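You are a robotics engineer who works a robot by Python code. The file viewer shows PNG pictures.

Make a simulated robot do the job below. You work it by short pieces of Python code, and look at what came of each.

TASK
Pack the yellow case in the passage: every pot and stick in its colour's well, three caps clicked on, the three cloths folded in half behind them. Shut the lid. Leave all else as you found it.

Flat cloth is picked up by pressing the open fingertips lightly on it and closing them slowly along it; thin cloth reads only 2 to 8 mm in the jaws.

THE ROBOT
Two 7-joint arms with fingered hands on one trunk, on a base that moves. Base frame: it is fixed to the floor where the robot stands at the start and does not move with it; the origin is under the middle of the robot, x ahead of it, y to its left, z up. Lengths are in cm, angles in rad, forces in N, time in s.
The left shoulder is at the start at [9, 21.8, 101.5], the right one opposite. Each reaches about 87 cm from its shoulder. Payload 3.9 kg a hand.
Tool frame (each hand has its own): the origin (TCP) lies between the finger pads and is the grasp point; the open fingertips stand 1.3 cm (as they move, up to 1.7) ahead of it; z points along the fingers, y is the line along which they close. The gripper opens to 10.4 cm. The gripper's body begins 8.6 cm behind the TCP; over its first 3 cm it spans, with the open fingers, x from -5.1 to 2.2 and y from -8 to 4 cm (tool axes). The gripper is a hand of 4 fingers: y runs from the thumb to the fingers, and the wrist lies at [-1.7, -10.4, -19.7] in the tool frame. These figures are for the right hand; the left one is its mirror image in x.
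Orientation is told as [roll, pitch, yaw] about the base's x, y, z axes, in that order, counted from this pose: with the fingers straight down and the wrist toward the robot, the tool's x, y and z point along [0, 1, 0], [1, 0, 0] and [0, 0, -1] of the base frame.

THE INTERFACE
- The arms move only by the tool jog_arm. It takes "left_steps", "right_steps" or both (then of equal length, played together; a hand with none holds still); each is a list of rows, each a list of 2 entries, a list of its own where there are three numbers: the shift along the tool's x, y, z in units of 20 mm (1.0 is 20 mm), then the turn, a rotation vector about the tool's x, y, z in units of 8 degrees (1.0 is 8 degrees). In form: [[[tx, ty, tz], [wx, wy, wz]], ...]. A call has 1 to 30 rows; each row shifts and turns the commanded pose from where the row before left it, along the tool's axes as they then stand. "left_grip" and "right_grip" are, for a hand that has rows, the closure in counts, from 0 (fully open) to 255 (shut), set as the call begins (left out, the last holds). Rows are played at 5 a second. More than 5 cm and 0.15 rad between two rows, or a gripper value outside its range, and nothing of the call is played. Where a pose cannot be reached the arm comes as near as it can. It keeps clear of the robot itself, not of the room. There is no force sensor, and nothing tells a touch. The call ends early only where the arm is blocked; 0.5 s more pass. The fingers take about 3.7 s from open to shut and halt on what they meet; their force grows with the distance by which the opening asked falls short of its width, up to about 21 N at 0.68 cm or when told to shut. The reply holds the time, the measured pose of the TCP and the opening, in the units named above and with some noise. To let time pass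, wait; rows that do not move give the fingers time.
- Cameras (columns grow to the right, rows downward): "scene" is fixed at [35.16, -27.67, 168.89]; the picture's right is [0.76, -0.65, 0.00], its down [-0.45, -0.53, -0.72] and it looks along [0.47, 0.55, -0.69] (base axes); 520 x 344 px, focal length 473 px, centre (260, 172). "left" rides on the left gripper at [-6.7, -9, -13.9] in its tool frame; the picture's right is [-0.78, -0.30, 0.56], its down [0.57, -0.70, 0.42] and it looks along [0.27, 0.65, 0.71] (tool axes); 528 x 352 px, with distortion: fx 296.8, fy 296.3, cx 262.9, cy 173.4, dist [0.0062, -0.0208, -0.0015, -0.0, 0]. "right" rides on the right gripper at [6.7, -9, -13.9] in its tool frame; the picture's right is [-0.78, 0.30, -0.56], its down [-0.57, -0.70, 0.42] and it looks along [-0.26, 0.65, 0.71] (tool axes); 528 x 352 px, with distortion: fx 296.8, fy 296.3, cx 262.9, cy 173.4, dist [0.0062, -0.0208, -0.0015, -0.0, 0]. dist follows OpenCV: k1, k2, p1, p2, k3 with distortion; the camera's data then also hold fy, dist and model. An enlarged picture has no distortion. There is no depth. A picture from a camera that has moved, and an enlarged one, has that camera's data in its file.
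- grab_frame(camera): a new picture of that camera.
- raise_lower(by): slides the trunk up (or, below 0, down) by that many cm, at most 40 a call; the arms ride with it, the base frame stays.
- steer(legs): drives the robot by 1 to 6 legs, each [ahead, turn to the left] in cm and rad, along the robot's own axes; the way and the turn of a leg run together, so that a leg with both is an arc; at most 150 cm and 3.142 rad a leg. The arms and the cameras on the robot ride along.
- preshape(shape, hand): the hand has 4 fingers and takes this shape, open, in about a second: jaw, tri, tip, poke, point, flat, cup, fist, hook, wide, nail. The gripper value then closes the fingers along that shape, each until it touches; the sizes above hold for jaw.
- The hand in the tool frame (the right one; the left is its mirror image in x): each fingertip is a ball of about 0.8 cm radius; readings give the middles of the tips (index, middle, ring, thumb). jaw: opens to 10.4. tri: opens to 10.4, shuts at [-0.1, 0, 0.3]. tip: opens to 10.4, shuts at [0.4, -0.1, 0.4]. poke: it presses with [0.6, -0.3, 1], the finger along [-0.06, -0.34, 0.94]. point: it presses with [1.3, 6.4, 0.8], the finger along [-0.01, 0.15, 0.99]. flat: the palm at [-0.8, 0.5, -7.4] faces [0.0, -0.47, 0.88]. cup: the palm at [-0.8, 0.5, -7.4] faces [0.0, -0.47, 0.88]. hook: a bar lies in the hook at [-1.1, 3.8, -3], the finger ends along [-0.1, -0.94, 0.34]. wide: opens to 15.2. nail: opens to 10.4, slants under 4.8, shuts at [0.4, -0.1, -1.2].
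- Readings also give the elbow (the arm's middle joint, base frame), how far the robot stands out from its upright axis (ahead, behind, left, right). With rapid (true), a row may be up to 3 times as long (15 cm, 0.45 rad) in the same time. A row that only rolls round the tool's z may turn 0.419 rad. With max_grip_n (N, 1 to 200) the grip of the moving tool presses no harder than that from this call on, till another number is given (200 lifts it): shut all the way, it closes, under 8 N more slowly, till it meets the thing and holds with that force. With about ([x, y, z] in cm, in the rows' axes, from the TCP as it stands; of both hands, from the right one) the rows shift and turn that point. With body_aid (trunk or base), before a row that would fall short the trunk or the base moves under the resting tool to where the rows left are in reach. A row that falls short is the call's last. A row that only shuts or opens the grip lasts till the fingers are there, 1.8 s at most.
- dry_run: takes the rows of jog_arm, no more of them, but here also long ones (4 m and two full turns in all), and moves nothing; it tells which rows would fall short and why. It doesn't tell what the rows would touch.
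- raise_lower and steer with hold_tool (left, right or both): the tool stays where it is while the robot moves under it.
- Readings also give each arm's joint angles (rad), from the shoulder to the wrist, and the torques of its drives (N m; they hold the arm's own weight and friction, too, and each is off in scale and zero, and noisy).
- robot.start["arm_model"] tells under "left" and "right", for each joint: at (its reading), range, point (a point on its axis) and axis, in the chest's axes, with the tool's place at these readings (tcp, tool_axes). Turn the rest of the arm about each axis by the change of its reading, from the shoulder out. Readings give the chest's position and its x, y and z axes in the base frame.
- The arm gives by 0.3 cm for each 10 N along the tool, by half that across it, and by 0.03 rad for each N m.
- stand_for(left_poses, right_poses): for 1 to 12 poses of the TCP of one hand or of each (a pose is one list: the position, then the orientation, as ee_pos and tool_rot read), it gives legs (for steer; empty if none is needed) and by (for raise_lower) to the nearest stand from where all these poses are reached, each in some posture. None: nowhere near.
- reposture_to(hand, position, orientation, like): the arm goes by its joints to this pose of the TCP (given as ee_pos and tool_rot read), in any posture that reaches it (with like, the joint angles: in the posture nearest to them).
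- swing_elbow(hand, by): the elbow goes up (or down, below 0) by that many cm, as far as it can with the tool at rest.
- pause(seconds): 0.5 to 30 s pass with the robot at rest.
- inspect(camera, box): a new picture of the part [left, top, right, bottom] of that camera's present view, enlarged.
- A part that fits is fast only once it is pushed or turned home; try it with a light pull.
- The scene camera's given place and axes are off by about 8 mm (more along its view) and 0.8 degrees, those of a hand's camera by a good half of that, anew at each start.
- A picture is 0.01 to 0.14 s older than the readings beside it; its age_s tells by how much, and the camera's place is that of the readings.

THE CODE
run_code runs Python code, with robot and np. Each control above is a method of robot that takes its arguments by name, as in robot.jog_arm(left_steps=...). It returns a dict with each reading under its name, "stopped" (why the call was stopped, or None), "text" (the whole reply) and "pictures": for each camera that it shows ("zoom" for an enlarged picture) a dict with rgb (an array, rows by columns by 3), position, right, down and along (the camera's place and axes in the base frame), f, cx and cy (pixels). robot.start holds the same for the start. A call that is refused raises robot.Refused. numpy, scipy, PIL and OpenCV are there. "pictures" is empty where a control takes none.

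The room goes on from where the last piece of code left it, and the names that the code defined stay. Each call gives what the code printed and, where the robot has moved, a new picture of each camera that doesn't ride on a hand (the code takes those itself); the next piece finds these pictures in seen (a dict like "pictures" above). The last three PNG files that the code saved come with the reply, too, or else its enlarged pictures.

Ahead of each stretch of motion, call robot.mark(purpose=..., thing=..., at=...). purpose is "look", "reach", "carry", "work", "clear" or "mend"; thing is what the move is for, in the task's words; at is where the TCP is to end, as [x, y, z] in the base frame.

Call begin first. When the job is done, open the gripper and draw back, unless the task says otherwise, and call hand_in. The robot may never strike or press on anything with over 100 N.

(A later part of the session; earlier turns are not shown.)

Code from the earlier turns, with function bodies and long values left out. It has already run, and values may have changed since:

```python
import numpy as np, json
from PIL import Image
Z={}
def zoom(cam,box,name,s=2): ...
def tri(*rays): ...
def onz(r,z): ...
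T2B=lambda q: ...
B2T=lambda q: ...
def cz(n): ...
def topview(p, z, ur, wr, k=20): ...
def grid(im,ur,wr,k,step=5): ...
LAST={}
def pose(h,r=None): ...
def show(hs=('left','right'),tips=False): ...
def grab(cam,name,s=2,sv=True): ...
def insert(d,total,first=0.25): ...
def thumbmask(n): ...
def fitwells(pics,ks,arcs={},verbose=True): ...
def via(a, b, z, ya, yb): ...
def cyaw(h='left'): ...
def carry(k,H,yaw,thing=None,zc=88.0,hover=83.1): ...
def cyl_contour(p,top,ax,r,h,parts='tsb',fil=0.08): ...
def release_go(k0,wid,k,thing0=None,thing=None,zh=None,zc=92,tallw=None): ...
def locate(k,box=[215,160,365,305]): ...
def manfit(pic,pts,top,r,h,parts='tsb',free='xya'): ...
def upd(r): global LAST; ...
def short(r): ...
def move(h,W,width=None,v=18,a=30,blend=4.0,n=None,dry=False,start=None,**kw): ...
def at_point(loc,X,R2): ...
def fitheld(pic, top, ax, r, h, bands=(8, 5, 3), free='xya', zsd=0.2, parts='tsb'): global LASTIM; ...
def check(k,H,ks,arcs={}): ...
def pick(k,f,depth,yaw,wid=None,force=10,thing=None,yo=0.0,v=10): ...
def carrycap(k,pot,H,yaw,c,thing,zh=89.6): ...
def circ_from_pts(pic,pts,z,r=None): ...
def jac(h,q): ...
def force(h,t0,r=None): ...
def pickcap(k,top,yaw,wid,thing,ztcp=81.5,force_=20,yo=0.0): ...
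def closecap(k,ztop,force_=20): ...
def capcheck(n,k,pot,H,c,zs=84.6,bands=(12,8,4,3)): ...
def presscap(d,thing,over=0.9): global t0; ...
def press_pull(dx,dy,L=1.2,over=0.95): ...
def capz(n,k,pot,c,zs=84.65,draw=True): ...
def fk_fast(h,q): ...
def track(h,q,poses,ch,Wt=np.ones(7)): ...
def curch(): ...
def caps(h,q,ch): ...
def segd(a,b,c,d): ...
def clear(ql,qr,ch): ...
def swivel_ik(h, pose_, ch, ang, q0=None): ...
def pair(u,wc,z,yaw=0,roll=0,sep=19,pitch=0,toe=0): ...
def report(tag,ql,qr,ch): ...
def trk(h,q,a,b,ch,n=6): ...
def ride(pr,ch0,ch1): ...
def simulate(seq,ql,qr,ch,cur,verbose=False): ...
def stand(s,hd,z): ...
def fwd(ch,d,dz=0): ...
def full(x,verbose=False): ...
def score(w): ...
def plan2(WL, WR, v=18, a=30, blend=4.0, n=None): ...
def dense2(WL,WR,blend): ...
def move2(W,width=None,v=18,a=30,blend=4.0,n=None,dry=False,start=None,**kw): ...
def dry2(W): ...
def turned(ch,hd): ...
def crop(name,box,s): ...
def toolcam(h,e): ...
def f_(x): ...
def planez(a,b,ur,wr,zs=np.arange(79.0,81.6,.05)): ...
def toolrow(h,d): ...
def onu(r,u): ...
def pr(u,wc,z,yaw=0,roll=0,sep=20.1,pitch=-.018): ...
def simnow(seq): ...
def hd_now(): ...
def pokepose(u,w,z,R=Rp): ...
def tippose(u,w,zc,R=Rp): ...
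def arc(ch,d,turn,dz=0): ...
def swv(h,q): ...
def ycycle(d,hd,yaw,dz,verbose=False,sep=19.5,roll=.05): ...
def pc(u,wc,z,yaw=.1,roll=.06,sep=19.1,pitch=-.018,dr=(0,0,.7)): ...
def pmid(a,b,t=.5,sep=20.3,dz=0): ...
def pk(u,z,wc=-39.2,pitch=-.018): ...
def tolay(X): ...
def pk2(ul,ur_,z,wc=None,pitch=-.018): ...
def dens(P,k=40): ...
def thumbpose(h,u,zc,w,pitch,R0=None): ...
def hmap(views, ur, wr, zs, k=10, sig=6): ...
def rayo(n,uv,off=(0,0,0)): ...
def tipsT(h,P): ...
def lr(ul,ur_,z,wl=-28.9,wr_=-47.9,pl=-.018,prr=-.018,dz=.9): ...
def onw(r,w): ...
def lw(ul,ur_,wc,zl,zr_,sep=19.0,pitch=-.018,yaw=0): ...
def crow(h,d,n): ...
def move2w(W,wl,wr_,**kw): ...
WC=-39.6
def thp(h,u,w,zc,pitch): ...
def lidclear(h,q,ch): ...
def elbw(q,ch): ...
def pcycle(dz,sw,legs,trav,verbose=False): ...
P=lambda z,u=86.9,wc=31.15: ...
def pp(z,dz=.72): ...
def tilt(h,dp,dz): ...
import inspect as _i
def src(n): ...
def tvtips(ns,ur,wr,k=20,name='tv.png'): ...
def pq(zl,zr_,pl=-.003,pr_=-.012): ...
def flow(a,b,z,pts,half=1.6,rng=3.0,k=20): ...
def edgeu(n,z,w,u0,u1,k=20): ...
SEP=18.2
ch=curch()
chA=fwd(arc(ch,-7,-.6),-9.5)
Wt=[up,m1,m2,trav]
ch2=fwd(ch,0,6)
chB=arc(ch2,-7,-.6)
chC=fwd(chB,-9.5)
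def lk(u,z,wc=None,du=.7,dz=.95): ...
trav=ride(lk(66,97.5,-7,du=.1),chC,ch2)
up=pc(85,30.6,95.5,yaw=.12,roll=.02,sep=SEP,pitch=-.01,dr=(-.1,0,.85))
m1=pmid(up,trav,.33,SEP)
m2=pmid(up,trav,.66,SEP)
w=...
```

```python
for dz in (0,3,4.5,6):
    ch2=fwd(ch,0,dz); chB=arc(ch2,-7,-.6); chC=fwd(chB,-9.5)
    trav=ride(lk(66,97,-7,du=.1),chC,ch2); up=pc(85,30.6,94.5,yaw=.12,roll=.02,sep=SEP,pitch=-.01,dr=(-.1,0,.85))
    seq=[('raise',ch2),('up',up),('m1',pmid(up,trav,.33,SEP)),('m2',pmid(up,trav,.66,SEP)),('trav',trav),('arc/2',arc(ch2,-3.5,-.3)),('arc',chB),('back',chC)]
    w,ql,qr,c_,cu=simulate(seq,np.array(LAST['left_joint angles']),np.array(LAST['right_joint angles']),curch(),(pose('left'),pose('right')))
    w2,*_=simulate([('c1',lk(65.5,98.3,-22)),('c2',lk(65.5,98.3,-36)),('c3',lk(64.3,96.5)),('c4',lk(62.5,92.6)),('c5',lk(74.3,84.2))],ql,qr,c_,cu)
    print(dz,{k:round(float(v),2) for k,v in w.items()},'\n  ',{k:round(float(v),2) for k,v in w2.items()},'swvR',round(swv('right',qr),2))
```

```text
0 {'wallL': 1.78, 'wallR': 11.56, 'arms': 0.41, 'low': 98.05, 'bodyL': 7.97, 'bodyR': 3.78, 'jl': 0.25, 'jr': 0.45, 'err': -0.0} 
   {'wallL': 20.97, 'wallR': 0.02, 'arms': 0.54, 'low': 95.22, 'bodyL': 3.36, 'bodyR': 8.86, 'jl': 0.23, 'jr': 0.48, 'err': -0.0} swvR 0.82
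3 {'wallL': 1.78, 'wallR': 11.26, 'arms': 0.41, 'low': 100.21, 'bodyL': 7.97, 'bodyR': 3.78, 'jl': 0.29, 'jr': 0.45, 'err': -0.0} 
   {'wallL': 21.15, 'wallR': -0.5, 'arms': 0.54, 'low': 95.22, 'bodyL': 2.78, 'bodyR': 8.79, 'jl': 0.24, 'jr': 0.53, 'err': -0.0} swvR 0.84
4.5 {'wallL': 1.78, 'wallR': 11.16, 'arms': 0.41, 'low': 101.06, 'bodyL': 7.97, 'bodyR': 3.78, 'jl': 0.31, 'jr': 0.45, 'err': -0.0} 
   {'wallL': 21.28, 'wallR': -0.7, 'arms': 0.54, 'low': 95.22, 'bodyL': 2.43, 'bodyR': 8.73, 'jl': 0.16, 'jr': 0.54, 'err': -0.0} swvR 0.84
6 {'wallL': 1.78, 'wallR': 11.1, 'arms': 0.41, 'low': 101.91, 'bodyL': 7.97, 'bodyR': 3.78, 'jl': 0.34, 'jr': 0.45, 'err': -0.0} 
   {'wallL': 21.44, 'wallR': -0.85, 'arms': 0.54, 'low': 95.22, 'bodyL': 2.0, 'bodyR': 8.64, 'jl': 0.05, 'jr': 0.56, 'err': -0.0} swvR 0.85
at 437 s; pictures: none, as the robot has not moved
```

```python
ch2=curch(); chB=arc(ch2,-7,-.6); chC=fwd(chB,-9.5)
trav=ride(lk(66,97,-7,du=.1),chC,ch2); up=pc(85.5,30.8,94.0,yaw=.11,roll=.02,sep=SEP,pitch=-.01,dr=(-.1,0,.85))
Wt=[up,pmid(up,trav,.33,SEP),pmid(up,trav,.66,SEP),trav]
robot.mark(purpose='carry',thing='purple cloth',at=[float(x) for x in (trav[0][0]+trav[1][0])/2])
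d=move2(Wt,v=9,a=9,blend=3,dry=True); print(d['text'][:25])
if d['text'].startswith('every'):
    r=move2(Wt,v=9,a=9,blend=3); show(tips=True)
    print('swv now',swv('left',LAST['left_joint angles']),swv('right',LAST['right_joint angles']))
    grab('left','l_q7');grab('right','r_q7');zoom('scene',[0,110,200,260],'s_q7')
```

```text
every row is in reach
lef
left T [66.6  30.58 96.98] rpy [0.002, -0.016, 0.597] w 0.04 elb [ 25.49  37.39 105.91] q [0.302, 0.902, -0.539, 2.264, 0.37, -1.55, 1.1]
   tips [[-0.67, 0.85, 0.46], [1.03, 0.39, 0.32], [3.02, -0.53, -6.38], [0.02, -0.86, 0.22]] tq [9.45, 6.27, 7.91, 6.0, -1.42, 0.19, 0.0]
right T [76.96 15.56 97.8 ] rpy [0.0, -0.017, 0.599] w 0.48 elb [ 65.73 -24.74 105.9 ] q [0.789, 0.438, -0.929, 1.89, 0.36, -1.532, 1.025]
   tips [[0.84, 0.89, 0.42], [-1.11, 0.8, 0.3], [-3.0, -0.32, -6.61], [0.14, -0.94, 0.04]] tq [17.34, 0.12, 5.04, 7.1, -1.83, 0.29, 0.0]
t 442.3 chest [ 26.4   -9.48 123.08] hd 0.856
swv now 0.9540930052729355 0.8397946868688755
at 443 s; pictures: scene, l_q7.png, r_q7.png, s_q7.png
```

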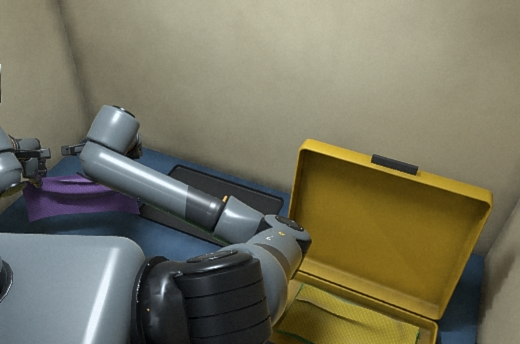

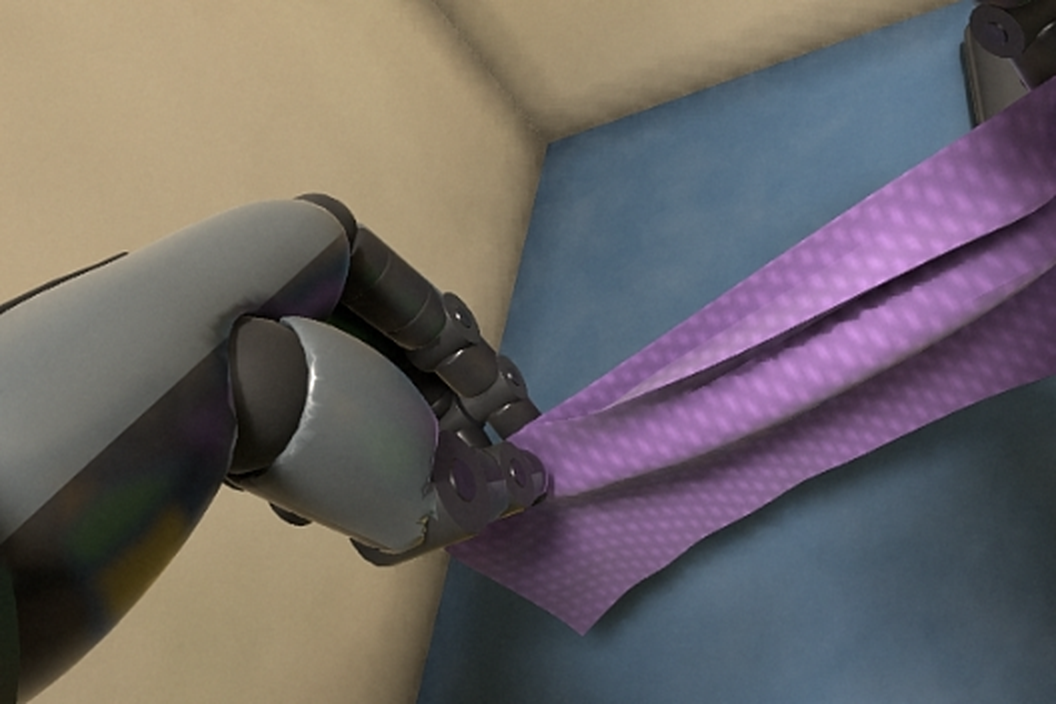

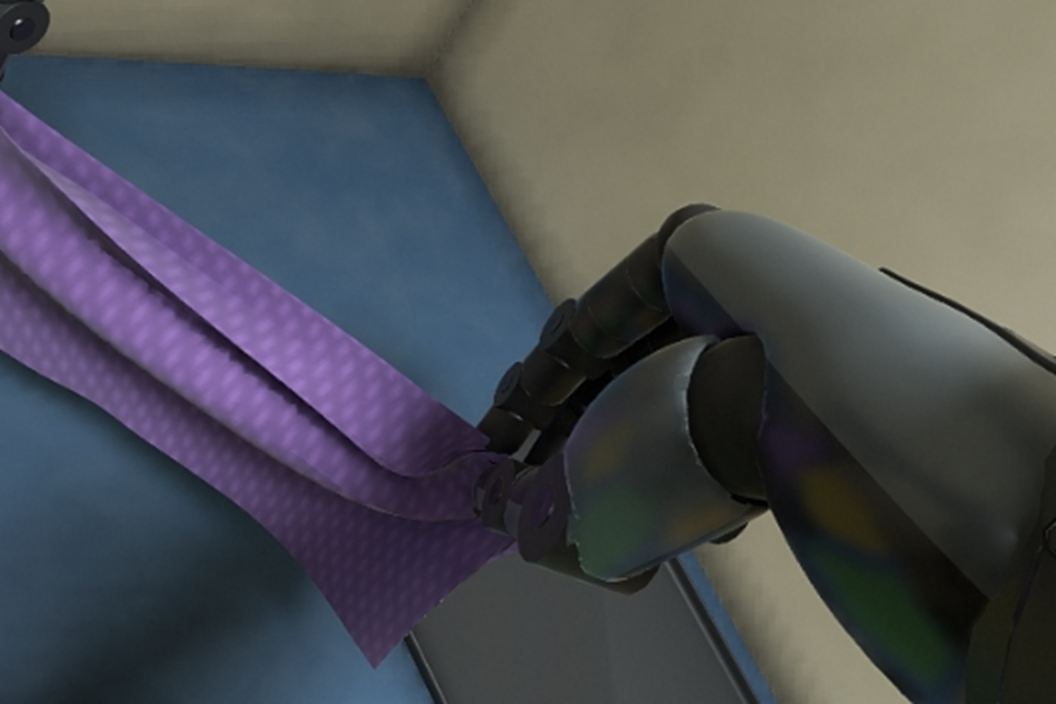

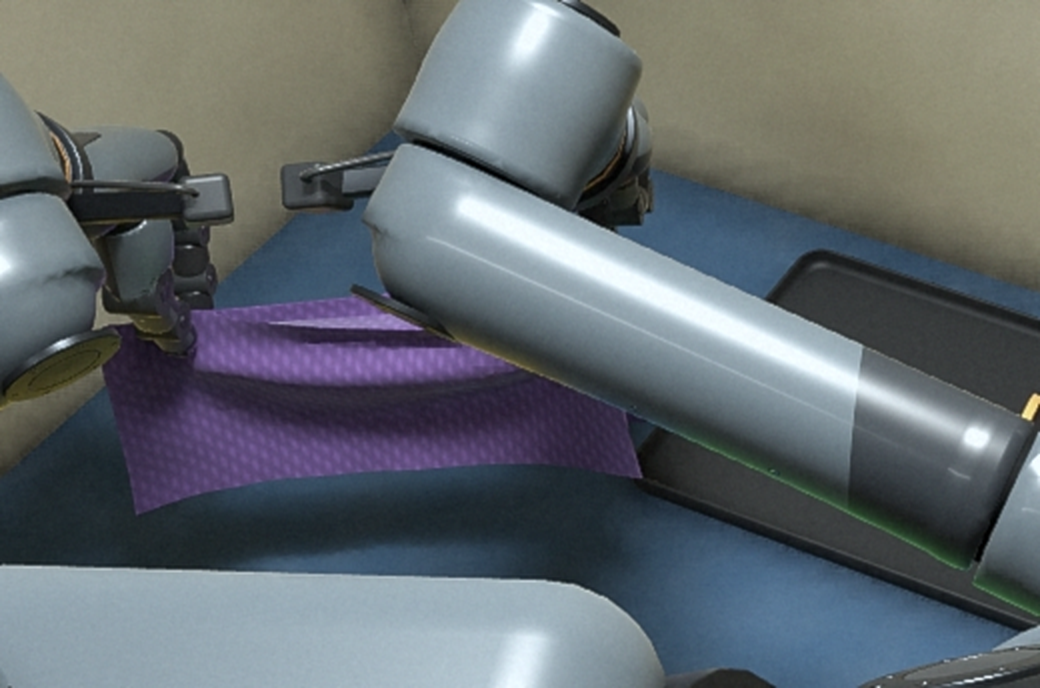

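```python
off=(.3,0,.85)
for nm,a,b,o in [('near left',(137,513),('l_q7',(582,635)),(0,0,0)),('near right',(641,478),('r_q7',(375,668)),off)]:
    X,e=tri(rayo('s_q7',a),rayo(b[0],b[1],o)); print(nm,B2T(X),e)
zoom('scene',[10,150,140,230],'s_q7z');zoom('left',[240,120,420,330],'l_q7z');zoom('right',[120,160,300,345],'r_q7z')
```

```text
near left [62.04 32.44 87.58] [0.03, 0.03]
near right [73.93 11.6  87.7 ] [0.08, 0.08]
at 443 s; pictures: s_q7z.png, l_q7z.png, r_q7z.png
```

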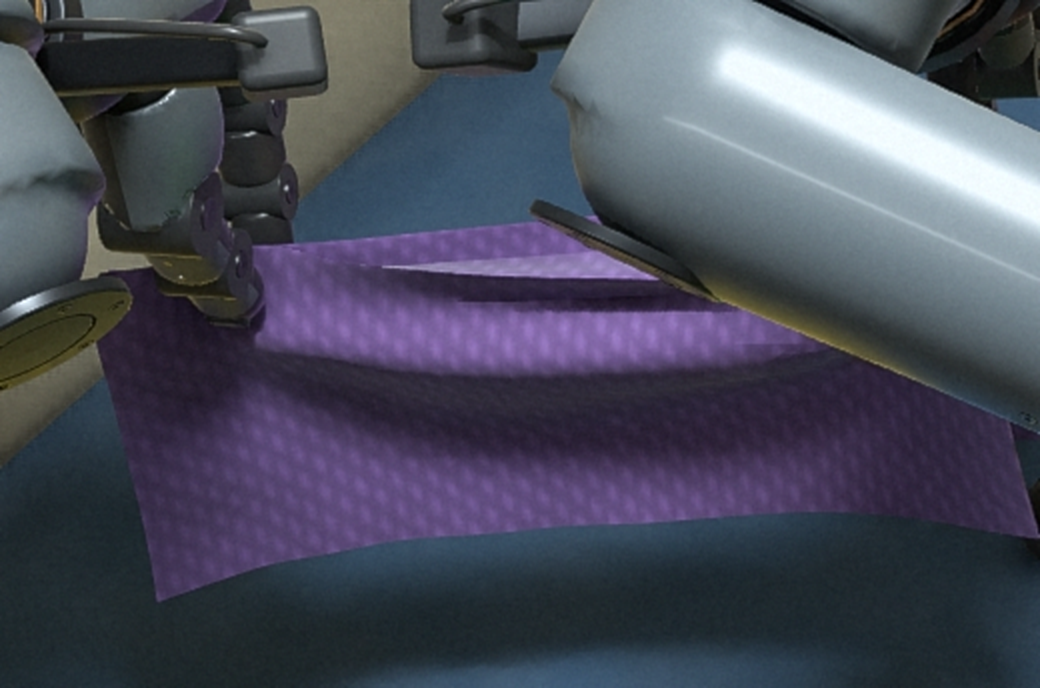

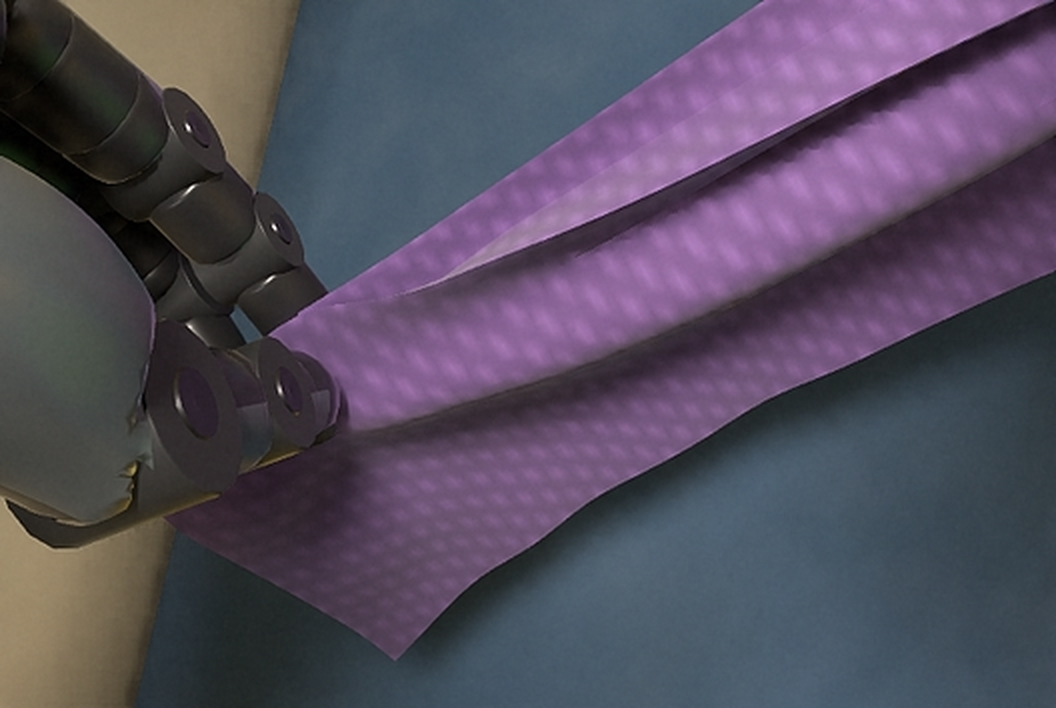

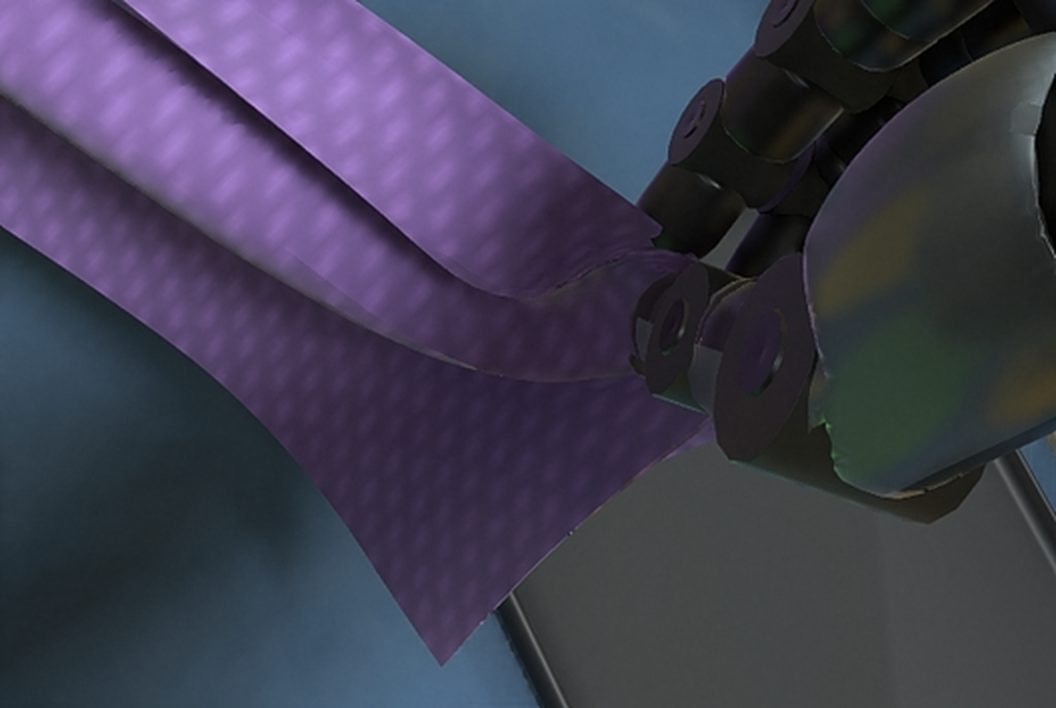

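```python
rows=[np.hstack([np.asarray(Z[a]['rgb']),np.asarray(Z[b]['rgb'])]) for a,b in(('l_z3','r_z3'),('l_z5','r_z5'),('l_z6','r_z6'))]
Image.fromarray(np.vstack(rows).astype(np.uint8)).resize((1400,1400)).save('cmp.png')
print([k for k in Z if k.startswith('l') ][:200])
```

```text
['l_tray', 'l_a', 'l_w', 'l_green', 'left0', 'l_c1', 'l_u', 'l1', 'l1_a', 'l1_w', 'l2', 'l2_a', 'l3', 'l3_a', 'l3_f', 'l4_a', 'l5_a', 'l6', 'l6_a', 'l7_a', 'l8_a', 'l9_a', 'l10', 'l10_a', 'l11_a', 'l12', 'l12_a', 'l12_b', 'l13_a', 'l14_a', 'l15_a', 'l16_a', 'l17', 'l17_a', 'l18_a', 'l19_a', 'l20_a', 'l21_a', 'l22', 'l22_a', 'l22_b', 'l23_a', 'l24_a', 'l25_a', 'l26_a', 'l27', 'l27_a', 'l27_b', 'l28_a', 'l29_a', 'l30_a', 'l31_a', 'l32_a', 'l33_a', 'l34', 'l34_a', 'l35_a', 'l36_a', 'l37_a', 'l37', 'l38_a', 'l39', 'l39_a', 'l40_a', 'l41_a', 'l42_a', 'l42', 'l43_a', 'l44_a', 'l45_a', 'l46_a', 'l47_a', 'l48_a', 'l49_a', 'l50_a', 'l51_a', 'l52_a', 'l53_a', 'l54_a', 'l55_a', 'l56_a', 'l57_a', 'l58_a', 'l59_a', 'l60_a', 'l61_a', 'l62_a', 'l62', 'l63_a', 'l64_a', 'l65_a', 'l66_a', 'l67_a', 'l68_a', 'l69_a', 'l70_a', 'l71', 'l72', 'l73', 'l74', 'l75_a', 'l75', 'l76_a', 'l77_a', 'l78', 'l79', 'l80', 'l_now', 'l_g1', 'l_z', 'l_g2', 'l_g3', 'l_g4', 'l_z2', 'l_m1', 'l_m3', 'l_m4', 'l_y1', 'l_y2', 'l_y3', 'l_y4', 'l_y5', 'l_y6', 'l_y7', 'l_y8', 'l_y9', 'l_ya', 'l_yb', 'l_yc', 'l_yd', 'l_ye', 'l_yf', 'l_yg', 'l_yh', 'l_yi', 'l_yj', 'l_yk', 'l_yl', 'l_yn', 'l_yo', 'l_yp', 'l_yq', 'l_yr', 'l_ys', 'l_yt', 'l_yu', 'l_yv', 'l_yw', 'l_yx', 'l_yy', 'l_yz', 'l_z1', 'l_z3', 'l_z4', 'l_z5', 'l_z6', 'l_z8', 'l_z9', 'l_p1', 'l_p2', 'l_p3', 'l_p4', 'l_p5', 'l_p0', 'l_p1z', 'l_q1', 'l_q2z', 'l_q2', 'l_q3', 'l_q4', 'l_q4z', 'l_q5z', 'l_q6', 'l_q7', 'l_q7z']
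at 443 s; pictures: cmp.png
```

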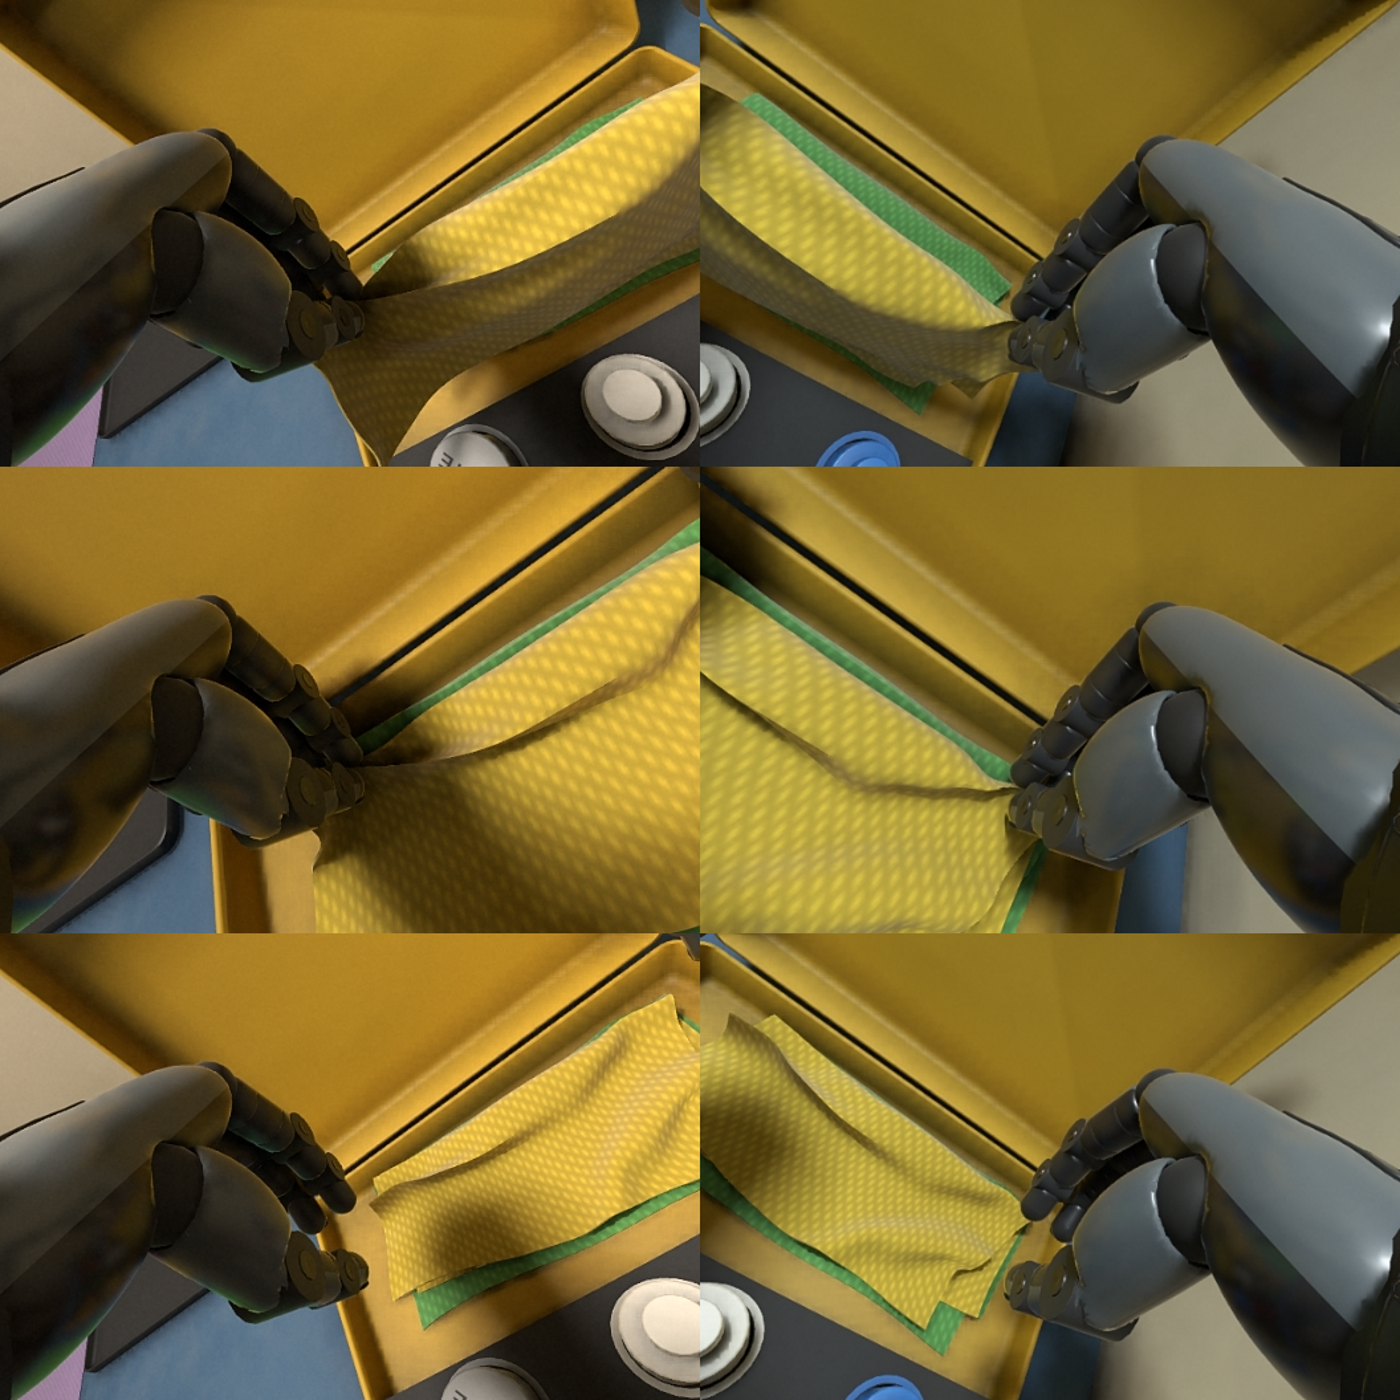

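```python
ch2=curch(); chB=arc(ch2,-7,-.6); chC=fwd(chB,-9.5)
cu=(pose('left'),pose('right'))
ql0=np.array(LAST['left_joint angles']);qr0=np.array(LAST['right_joint angles'])
for ang in (.84,.7,.6,.5):
    res=swivel_ik('right',cu[1],ch2,ang,qr0); qr=np.array(res[0] if isinstance(res,tuple) else res)
    w2,*_=simulate([('b',chC),('c1',lk(65.5,97.3,-22)),('c2',lk(65.5,97.3,-36)),('c3',lk(64.3,95.5)),('c4',lk(62.5,91)),('c5',lk(73,84.2))],ql0,qr,ch2,cu)
    print(ang,caps('right',qr,ch2)['elb'][0].round(1),{k:round(float(v),2) for k,v in w2.items()})
print(caps('right',qr0,ch2))
```

```text
0.84 [ 65.7 -24.8 105.9] {'wallL': 9.34, 'wallR': -0.35, 'arms': 0.51, 'low': 95.21, 'bodyL': 3.48, 'bodyR': 6.92, 'jl': 0.25, 'jr': 0.47, 'err': -0.0}
0.7 [ 63.6 -23.6 103.6] {'wallL': 9.34, 'wallR': 2.08, 'arms': 0.51, 'low': 95.21, 'bodyL': 3.48, 'bodyR': 6.24, 'jl': 0.25, 'jr': 0.44, 'err': -0.0}
0.6 [ 62.  -22.6 102.2] {'wallL': 9.34, 'wallR': 4.02, 'arms': 0.51, 'low': 94.74, 'bodyL': 3.48, 'bodyR': 5.7, 'jl': 0.25, 'jr': 0.42, 'err': -0.0}
0.5 [ 60.3 -21.5 101.1] {'wallL': 9.34, 'wallR': 6.07, 'arms': 0.51, 'low': 93.48, 'bodyL': 3.48, 'bodyR': 5.13, 'jl': 0.25, 'jr': 0.41, 'err': -0.0}
{'ua': (array([ 42.75, -26.6 , 123.67]), array([ 65.66, -24.76, 105.85]), 6), 'elb': (array([ 65.66, -24.76, 105.85]), array([ 65.66, -24.76, 105.85]), 7.5), 'fa': (array([ 65.66, -24.76, 105.85]), array([ 63.76,   8.41, 114.01]), 4.7), 'wr': (array([ 68.99,   8.11, 117.25]), array([ 68.99,   8.11, 117.25]), 5.2), 'cam': (array([ 65.54,  15.89, 111.52]), array([ 65.54,  15.89, 111.52]), 2.2), 'palm': (array([ 73.37,  11.55, 110.68]), array([ 77.96,  14.69, 106.77]), 3.8), 'fin': (array([ 79.76,  17.5 , 102.82]), array([76.93, 15.57, 98.27]), 2.0)}
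at 443 s; pictures: none, as the robot has not moved
```

```python
robot.mark(purpose='carry',thing='purple cloth',at=[float(x) for x in T2B([66,-7,97.4])])
r=upd(robot.swing_elbow(hand='right',by=-4)); show()
print('swv',swv('right',LAST['right_joint angles']))
r=upd(robot.steer(legs=[[-7,-.6],[-9.5,0]])); show(tips=True); print(hd_now(),r['text'][:100])
grab('left','l_q8');grab('right','r_q8');zoom('scene',[100,180,340,344],'s_q8')
```

```text
left T [66.65 30.59 96.98] rpy [0.004, -0.014, 0.597] w 0.04 elb [ 25.61  37.35 105.9 ] q [0.302, 0.902, -0.541, 2.264, 0.372, -1.55, 1.1]
right T [76.92 15.53 97.85] rpy [0.0, -0.016, 0.597] w 0.48 elb [ 61.81 -22.49 102.2 ] q [0.661, 0.274, -0.796, 1.855, 0.204, -1.592, 0.855]
t 443.8 chest [ 26.43  -9.48 123.11] hd 0.856
swv 0.5922607925173814
left T [66.02  1.74 96.93] rpy [0.004, -0.012, -0.01] w 0.04 elb [ 36.06  30.74 105.9 ] q [0.302, 0.902, -0.541, 2.265, 0.37, -1.552, 1.1]
   tips [[-0.67, 0.85, 0.46], [1.03, 0.39, 0.32], [3.02, -0.53, -6.38], [-0.17, -0.91, 0.21]] tq [8.97, 6.85, 7.73, 5.94, -1.45, 0.27, -0.03]
right T [ 65.99 -16.42  97.77] rpy [-0.001, -0.019, -0.009] w 0.48 elb [ 31.79 -39.14 102.2 ] q [0.661, 0.274, -0.798, 1.855, 0.201, -1.587, 0.855]
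   tips [[0.84, 0.89, 0.42], [-1.11, 0.8, 0.3], [-3.0, -0.32, -6.61], [-0.02, -0.86, 0.09]] tq [15.94, -1.62, 3.86, 8.93, -1.68, 0.42, -0.02]
t 447.4 chest [ 10.23  -8.2  123.11] hd 0.249
-0.20823770224851884 t: 447.4
left_ee_pos: [58.48, 30.69, 96.93]
left_tool_rot: [0.004, -0.012, 0.447]
left_width: 0.04
l
at 450 s; pictures: scene, l_q8.png, r_q8.png, s_q8.png
```

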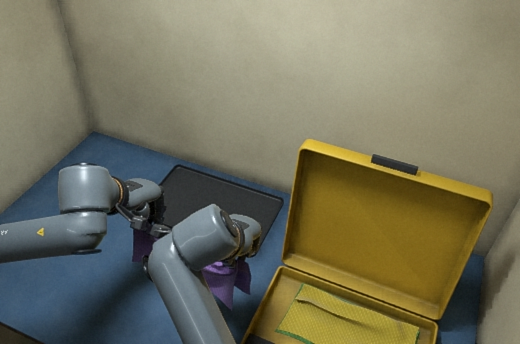

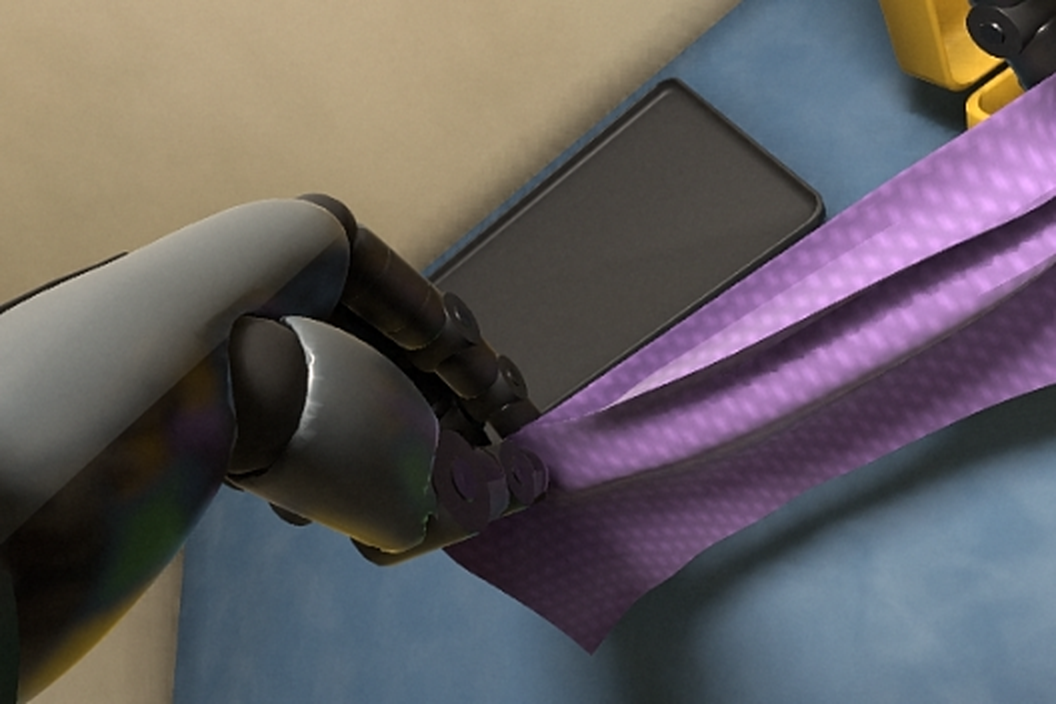

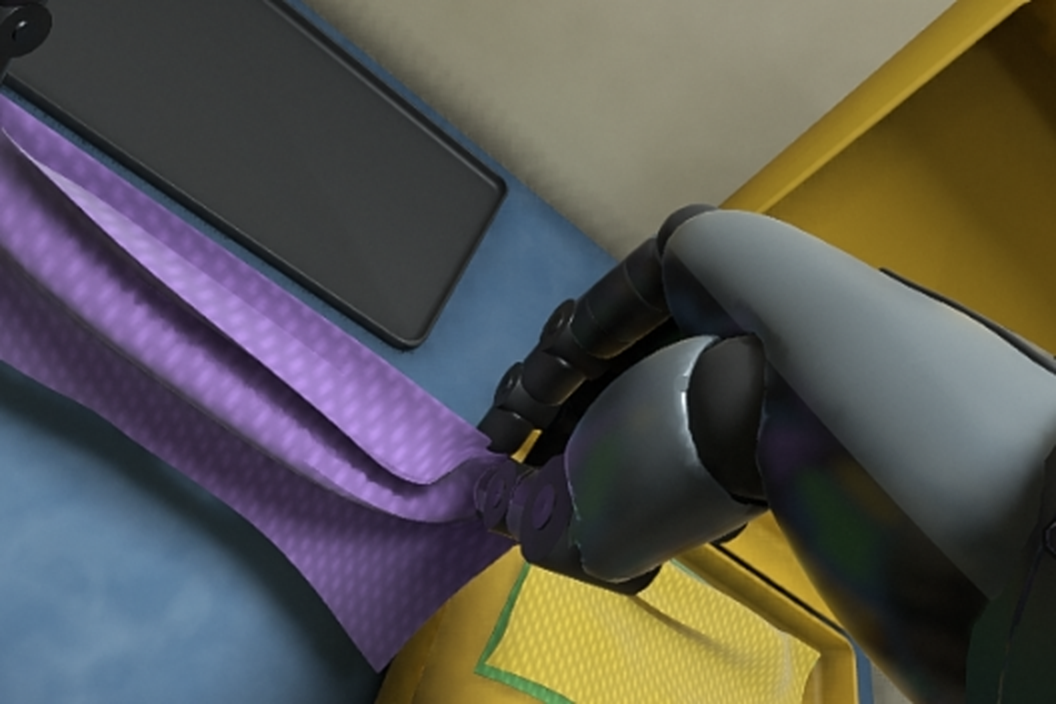

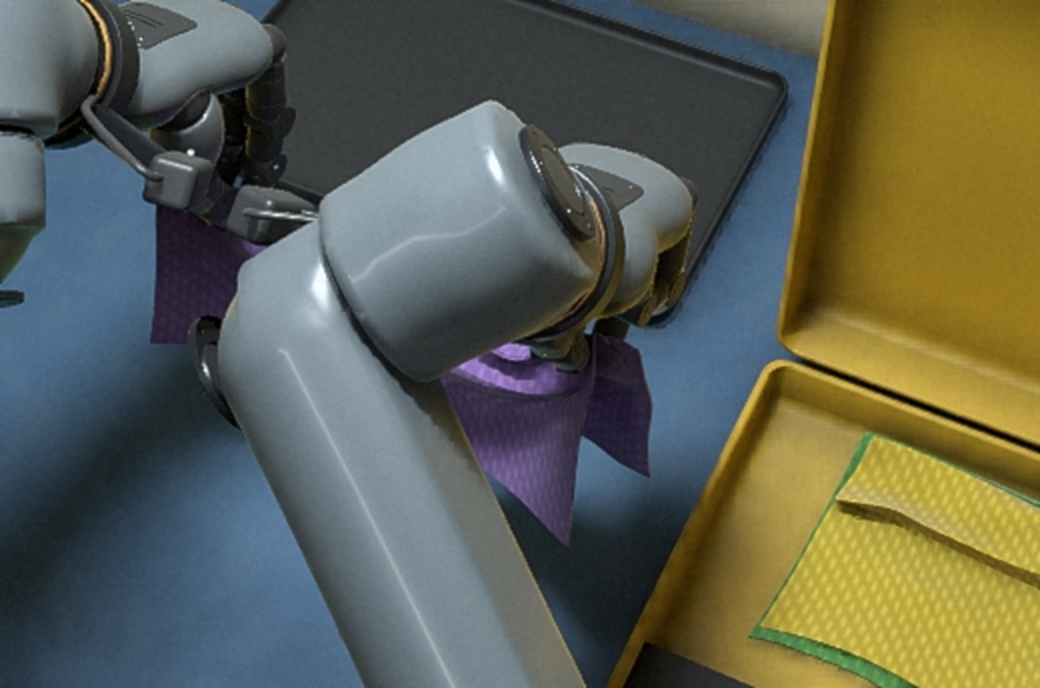

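```python
off=(.3,0,.85)
for nm,a,b,o in [('near left',(152,343),('l_q8',(591,655)),(0,0,0)),('near right',(568,547),('r_q8',(380,672)),off),('green FL',(750,637),('r_q8',(474,673)),off),('yellow FL',(762,627),('r_q8',(486,664)),off)]:
    X,e=tri(rayo('s_q8',a),rayo(b[0],b[1],o)); print(nm,B2T(X),e)
for uv in [(648,477),(581,436),(652,403),(638,349),(597,335)]:
    print(uv,[B2T(onz(rayo('s_q8',uv),z)).round(1).tolist() for z in (86,87.5,89,92,95,97)])
zoom('scene',[200,245,265,315],'s_q8z')
```

```text
near left [62.12  5.39 88.32] [0.14, 0.14]
near right [ 60.88 -18.11  88.05] [0.1, 0.1]
green FL [ 64.36 -25.98  79.92] [0.13, 0.13]
yellow FL [ 64.95 -26.36  80.2 ] [0.14, 0.14]
(648, 477) [[66.7, -19.4, 86.0], [65.9, -19.7, 87.5], [65.0, -20.1, 89.0], [63.3, -20.9, 92.0], [61.6, -21.6, 95.0], [60.5, -22.1, 97.0]]
(581, 436) [[67.4, -15.4, 86.0], [66.6, -15.9, 87.5], [65.7, -16.3, 89.0], [64.0, -17.2, 92.0], [62.3, -18.1, 95.0], [61.1, -18.7, 97.0]]
(652, 403) [[70.6, -17.8, 86.0], [69.7, -18.2, 87.5], [68.7, -18.6, 89.0], [66.9, -19.4, 92.0], [65.1, -20.2, 95.0], [63.8, -20.8, 97.0]]
(638, 349) [[73.2, -15.8, 86.0], [72.2, -16.3, 87.5], [71.3, -16.7, 89.0], [69.3, -17.6, 92.0], [67.4, -18.5, 95.0], [66.1, -19.1, 97.0]]
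(597, 335) [[73.1, -13.6, 86.0], [72.2, -14.1, 87.5], [71.2, -14.5, 89.0], [69.3, -15.5, 92.0], [67.3, -16.5, 95.0], [66.0, -17.1, 97.0]]
at 450 s; pictures: s_q8z.png
```

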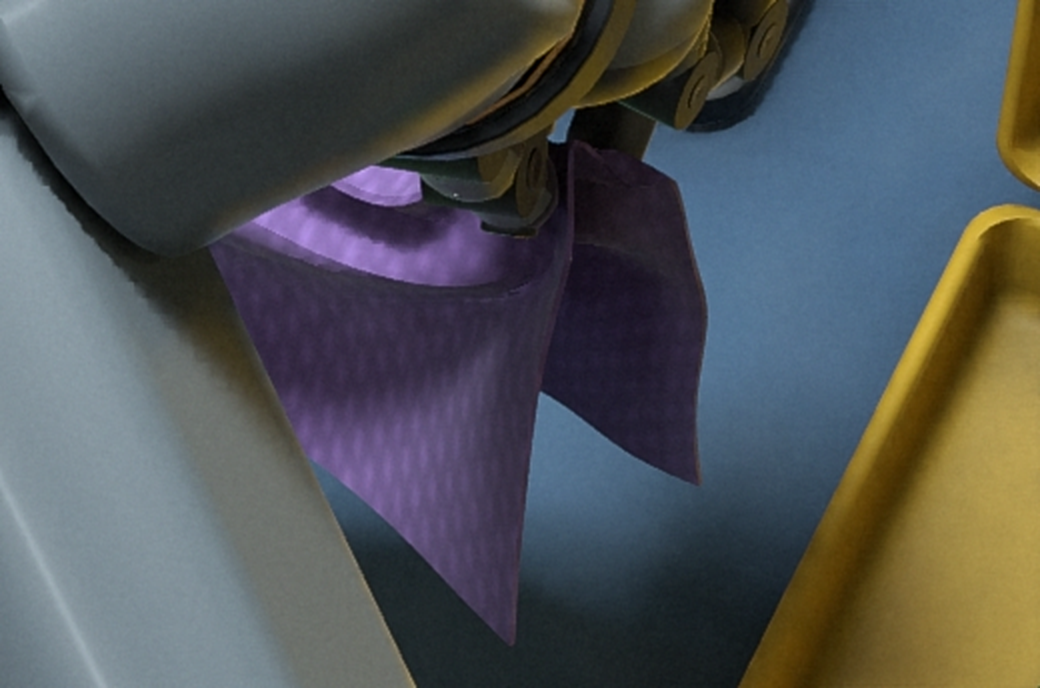

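```python
WC=-39.3
def lk(u,z,wc=None,du=.6,dz=.9): return lw(u,u+du,WC if wc is None else wc,z,z+dz,sep=SEP)
robot.mark(purpose='carry',thing='purple cloth',at=[float(x) for x in T2B([73.2,-39.3,84.2])])
Wr=[lk(65.7,97.2,-22),lk(65.2,97,-37),lk(63.8,95.0)]
seq=[(str(i),w) for i,w in enumerate(Wr+[lk(62.6,90.6),lk(67,87),lk(73,83.9)])]
print({k:round(float(v),2) for k,v in simulate(seq,np.array(LAST['left_joint angles']),np.array(LAST['right_joint angles']),curch(),(pose('left'),pose('right')))[0].items()})
d=move2(Wr,v=11,a=10,blend=3,dry=True); print(d['text'][:25])
if d['text'].startswith('every'):
    r=move2(Wr,v=11,a=10,blend=3); show()
    print(clear(np.array(LAST['left_joint angles']),np.array(LAST['right_joint angles']),curch()))
    grab('left','l_q9'); grab('right','r_q9'); zoom('scene',[240,250,440,344],'s_q9',2)
```

```text
{'wallL': 20.95, 'wallR': 4.24, 'arms': 0.52, 'low': 94.89, 'bodyL': 3.62, 'bodyR': 7.88, 'jl': 0.25, 'jr': 0.43, 'err': -0.0}
every row is in reach
lef
left T [ 63.8  -30.17  95.02] rpy [-0.002, -0.019, 0.005] w 0.04 elb [ 47.59   5.7  109.39] q [1.028, 0.222, -1.166, 1.566, 0.36, -1.676, 1.571]
right T [ 64.36 -48.36  95.9 ] rpy [-0.003, -0.021, 0.0] w 0.48 elb [ 20.37 -51.93 103.8 ] q [0.339, 0.747, -0.239, 1.887, 0.667, -1.3, 0.3]
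t 454.5 chest [ 10.1   -8.2  123.04] hd 0.249
{'wallL': (np.float64(30.166366454659766), 'ua'), 'wallR': (np.float64(4.250603533360206), 'elb'), 'arms': (np.float64(0.5194839921948118), 'cam/cam'), 'low': (np.float64(96.30309822410149), 'elb'), 'bodyL': (np.float64(5.138019056253473), ''), 'bodyR': (np.float64(9.790098271880069), '')}
at 455 s; pictures: scene, l_q9.png, r_q9.png, s_q9.png
```

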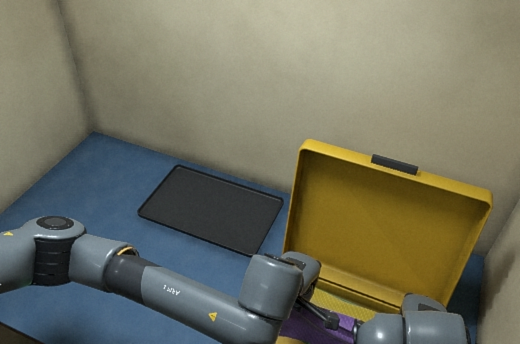

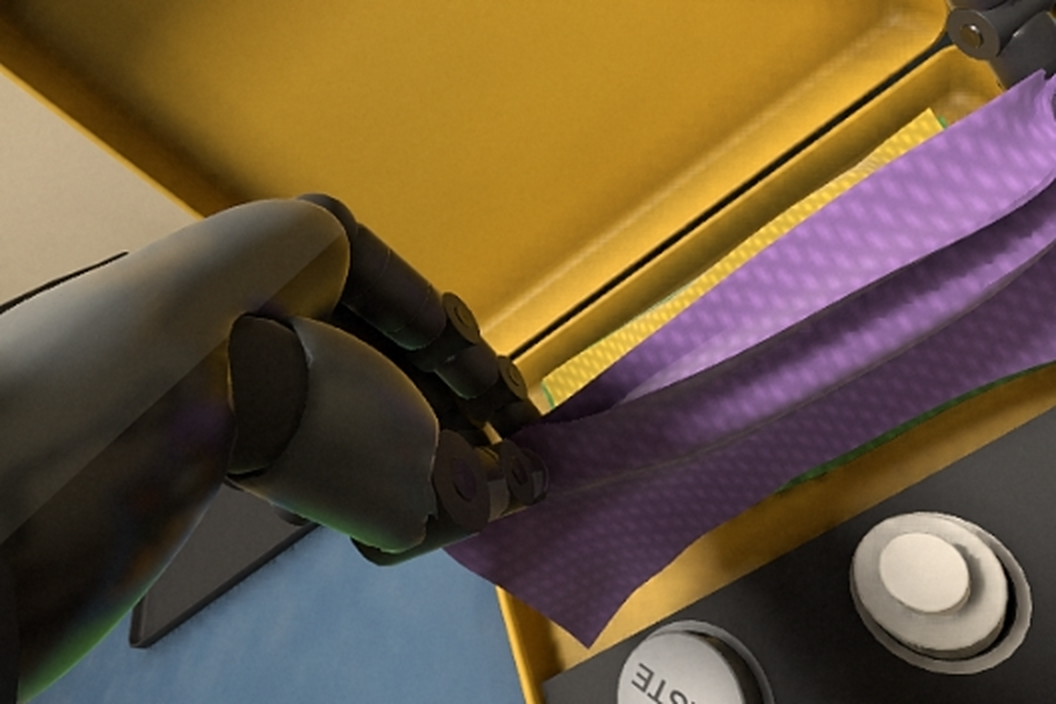

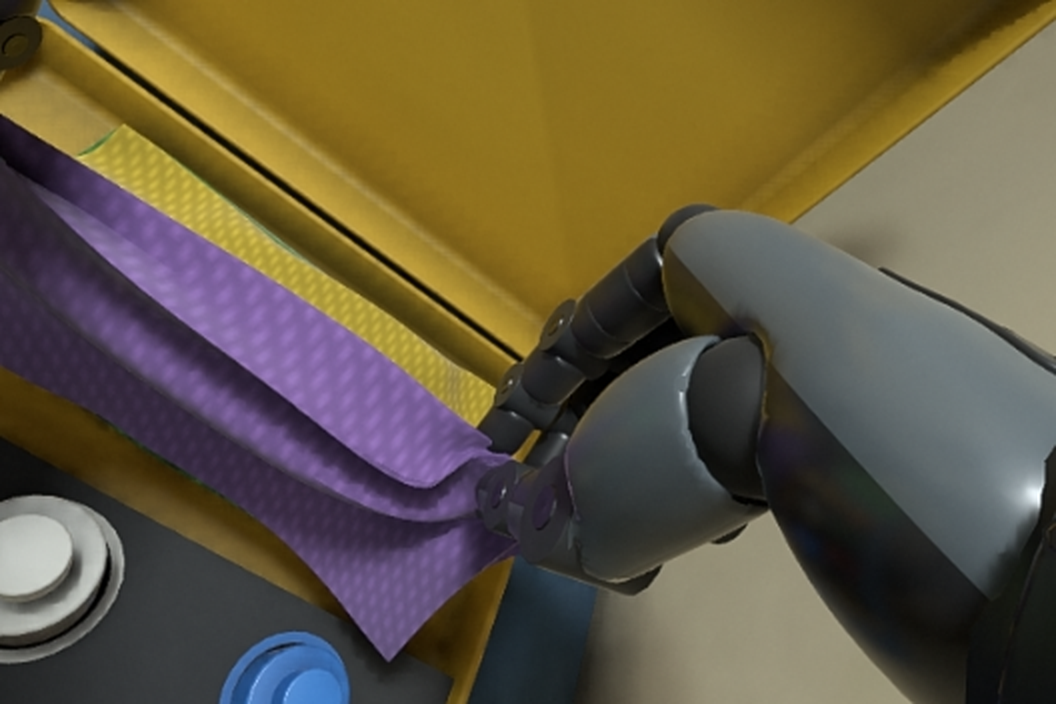

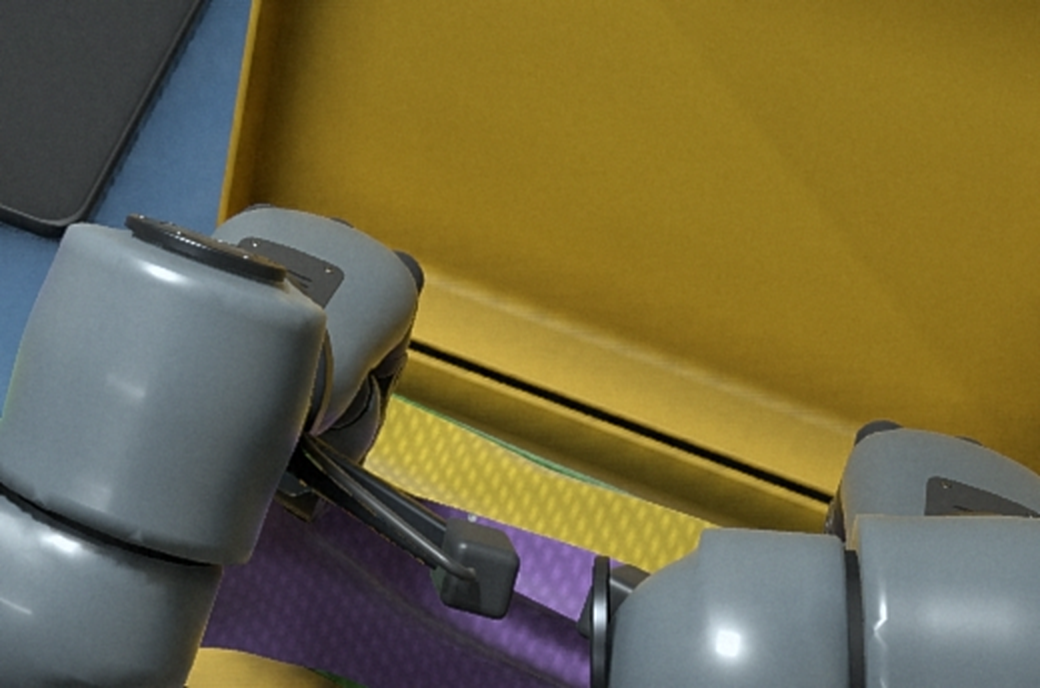

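```python
Wr=[lk(62.9,92.8),lk(62.3,90.7),lk(63.3,89.3),lk(67.0,86.9)]
r=move2(Wr,v=4.5,a=8,blend=1.0); show()
grab('left','l_qa'); grab('right','r_qa')
ur,wr=(56,80),(-58,-19)
Image.fromarray(np.hstack([grid(topview(cz(n),z,ur,wr,16),ur,wr,16) for n,z in [('l_qa',81),('r_qa',81.9)]])).save('tv.png')
```

```text
left T [ 66.96 -30.26  86.9 ] rpy [-0.002, -0.019, -0.003] w 0.04 elb [ 46.47   5.01 108.01] q [0.984, 0.182, -1.258, 1.328, 0.316, -1.438, 1.581]
right T [ 67.58 -48.41  87.76] rpy [0.003, -0.016, 0.0] w 0.48 elb [ 22.08 -49.62 102.4 ] q [0.372, 0.649, -0.344, 1.639, 0.593, -1.105, 0.246]
t 458.5 chest [ 10.09  -8.22 123.18] hd 0.249
at 459 s; pictures: scene, l_qa.png, r_qa.png, tv.png
```

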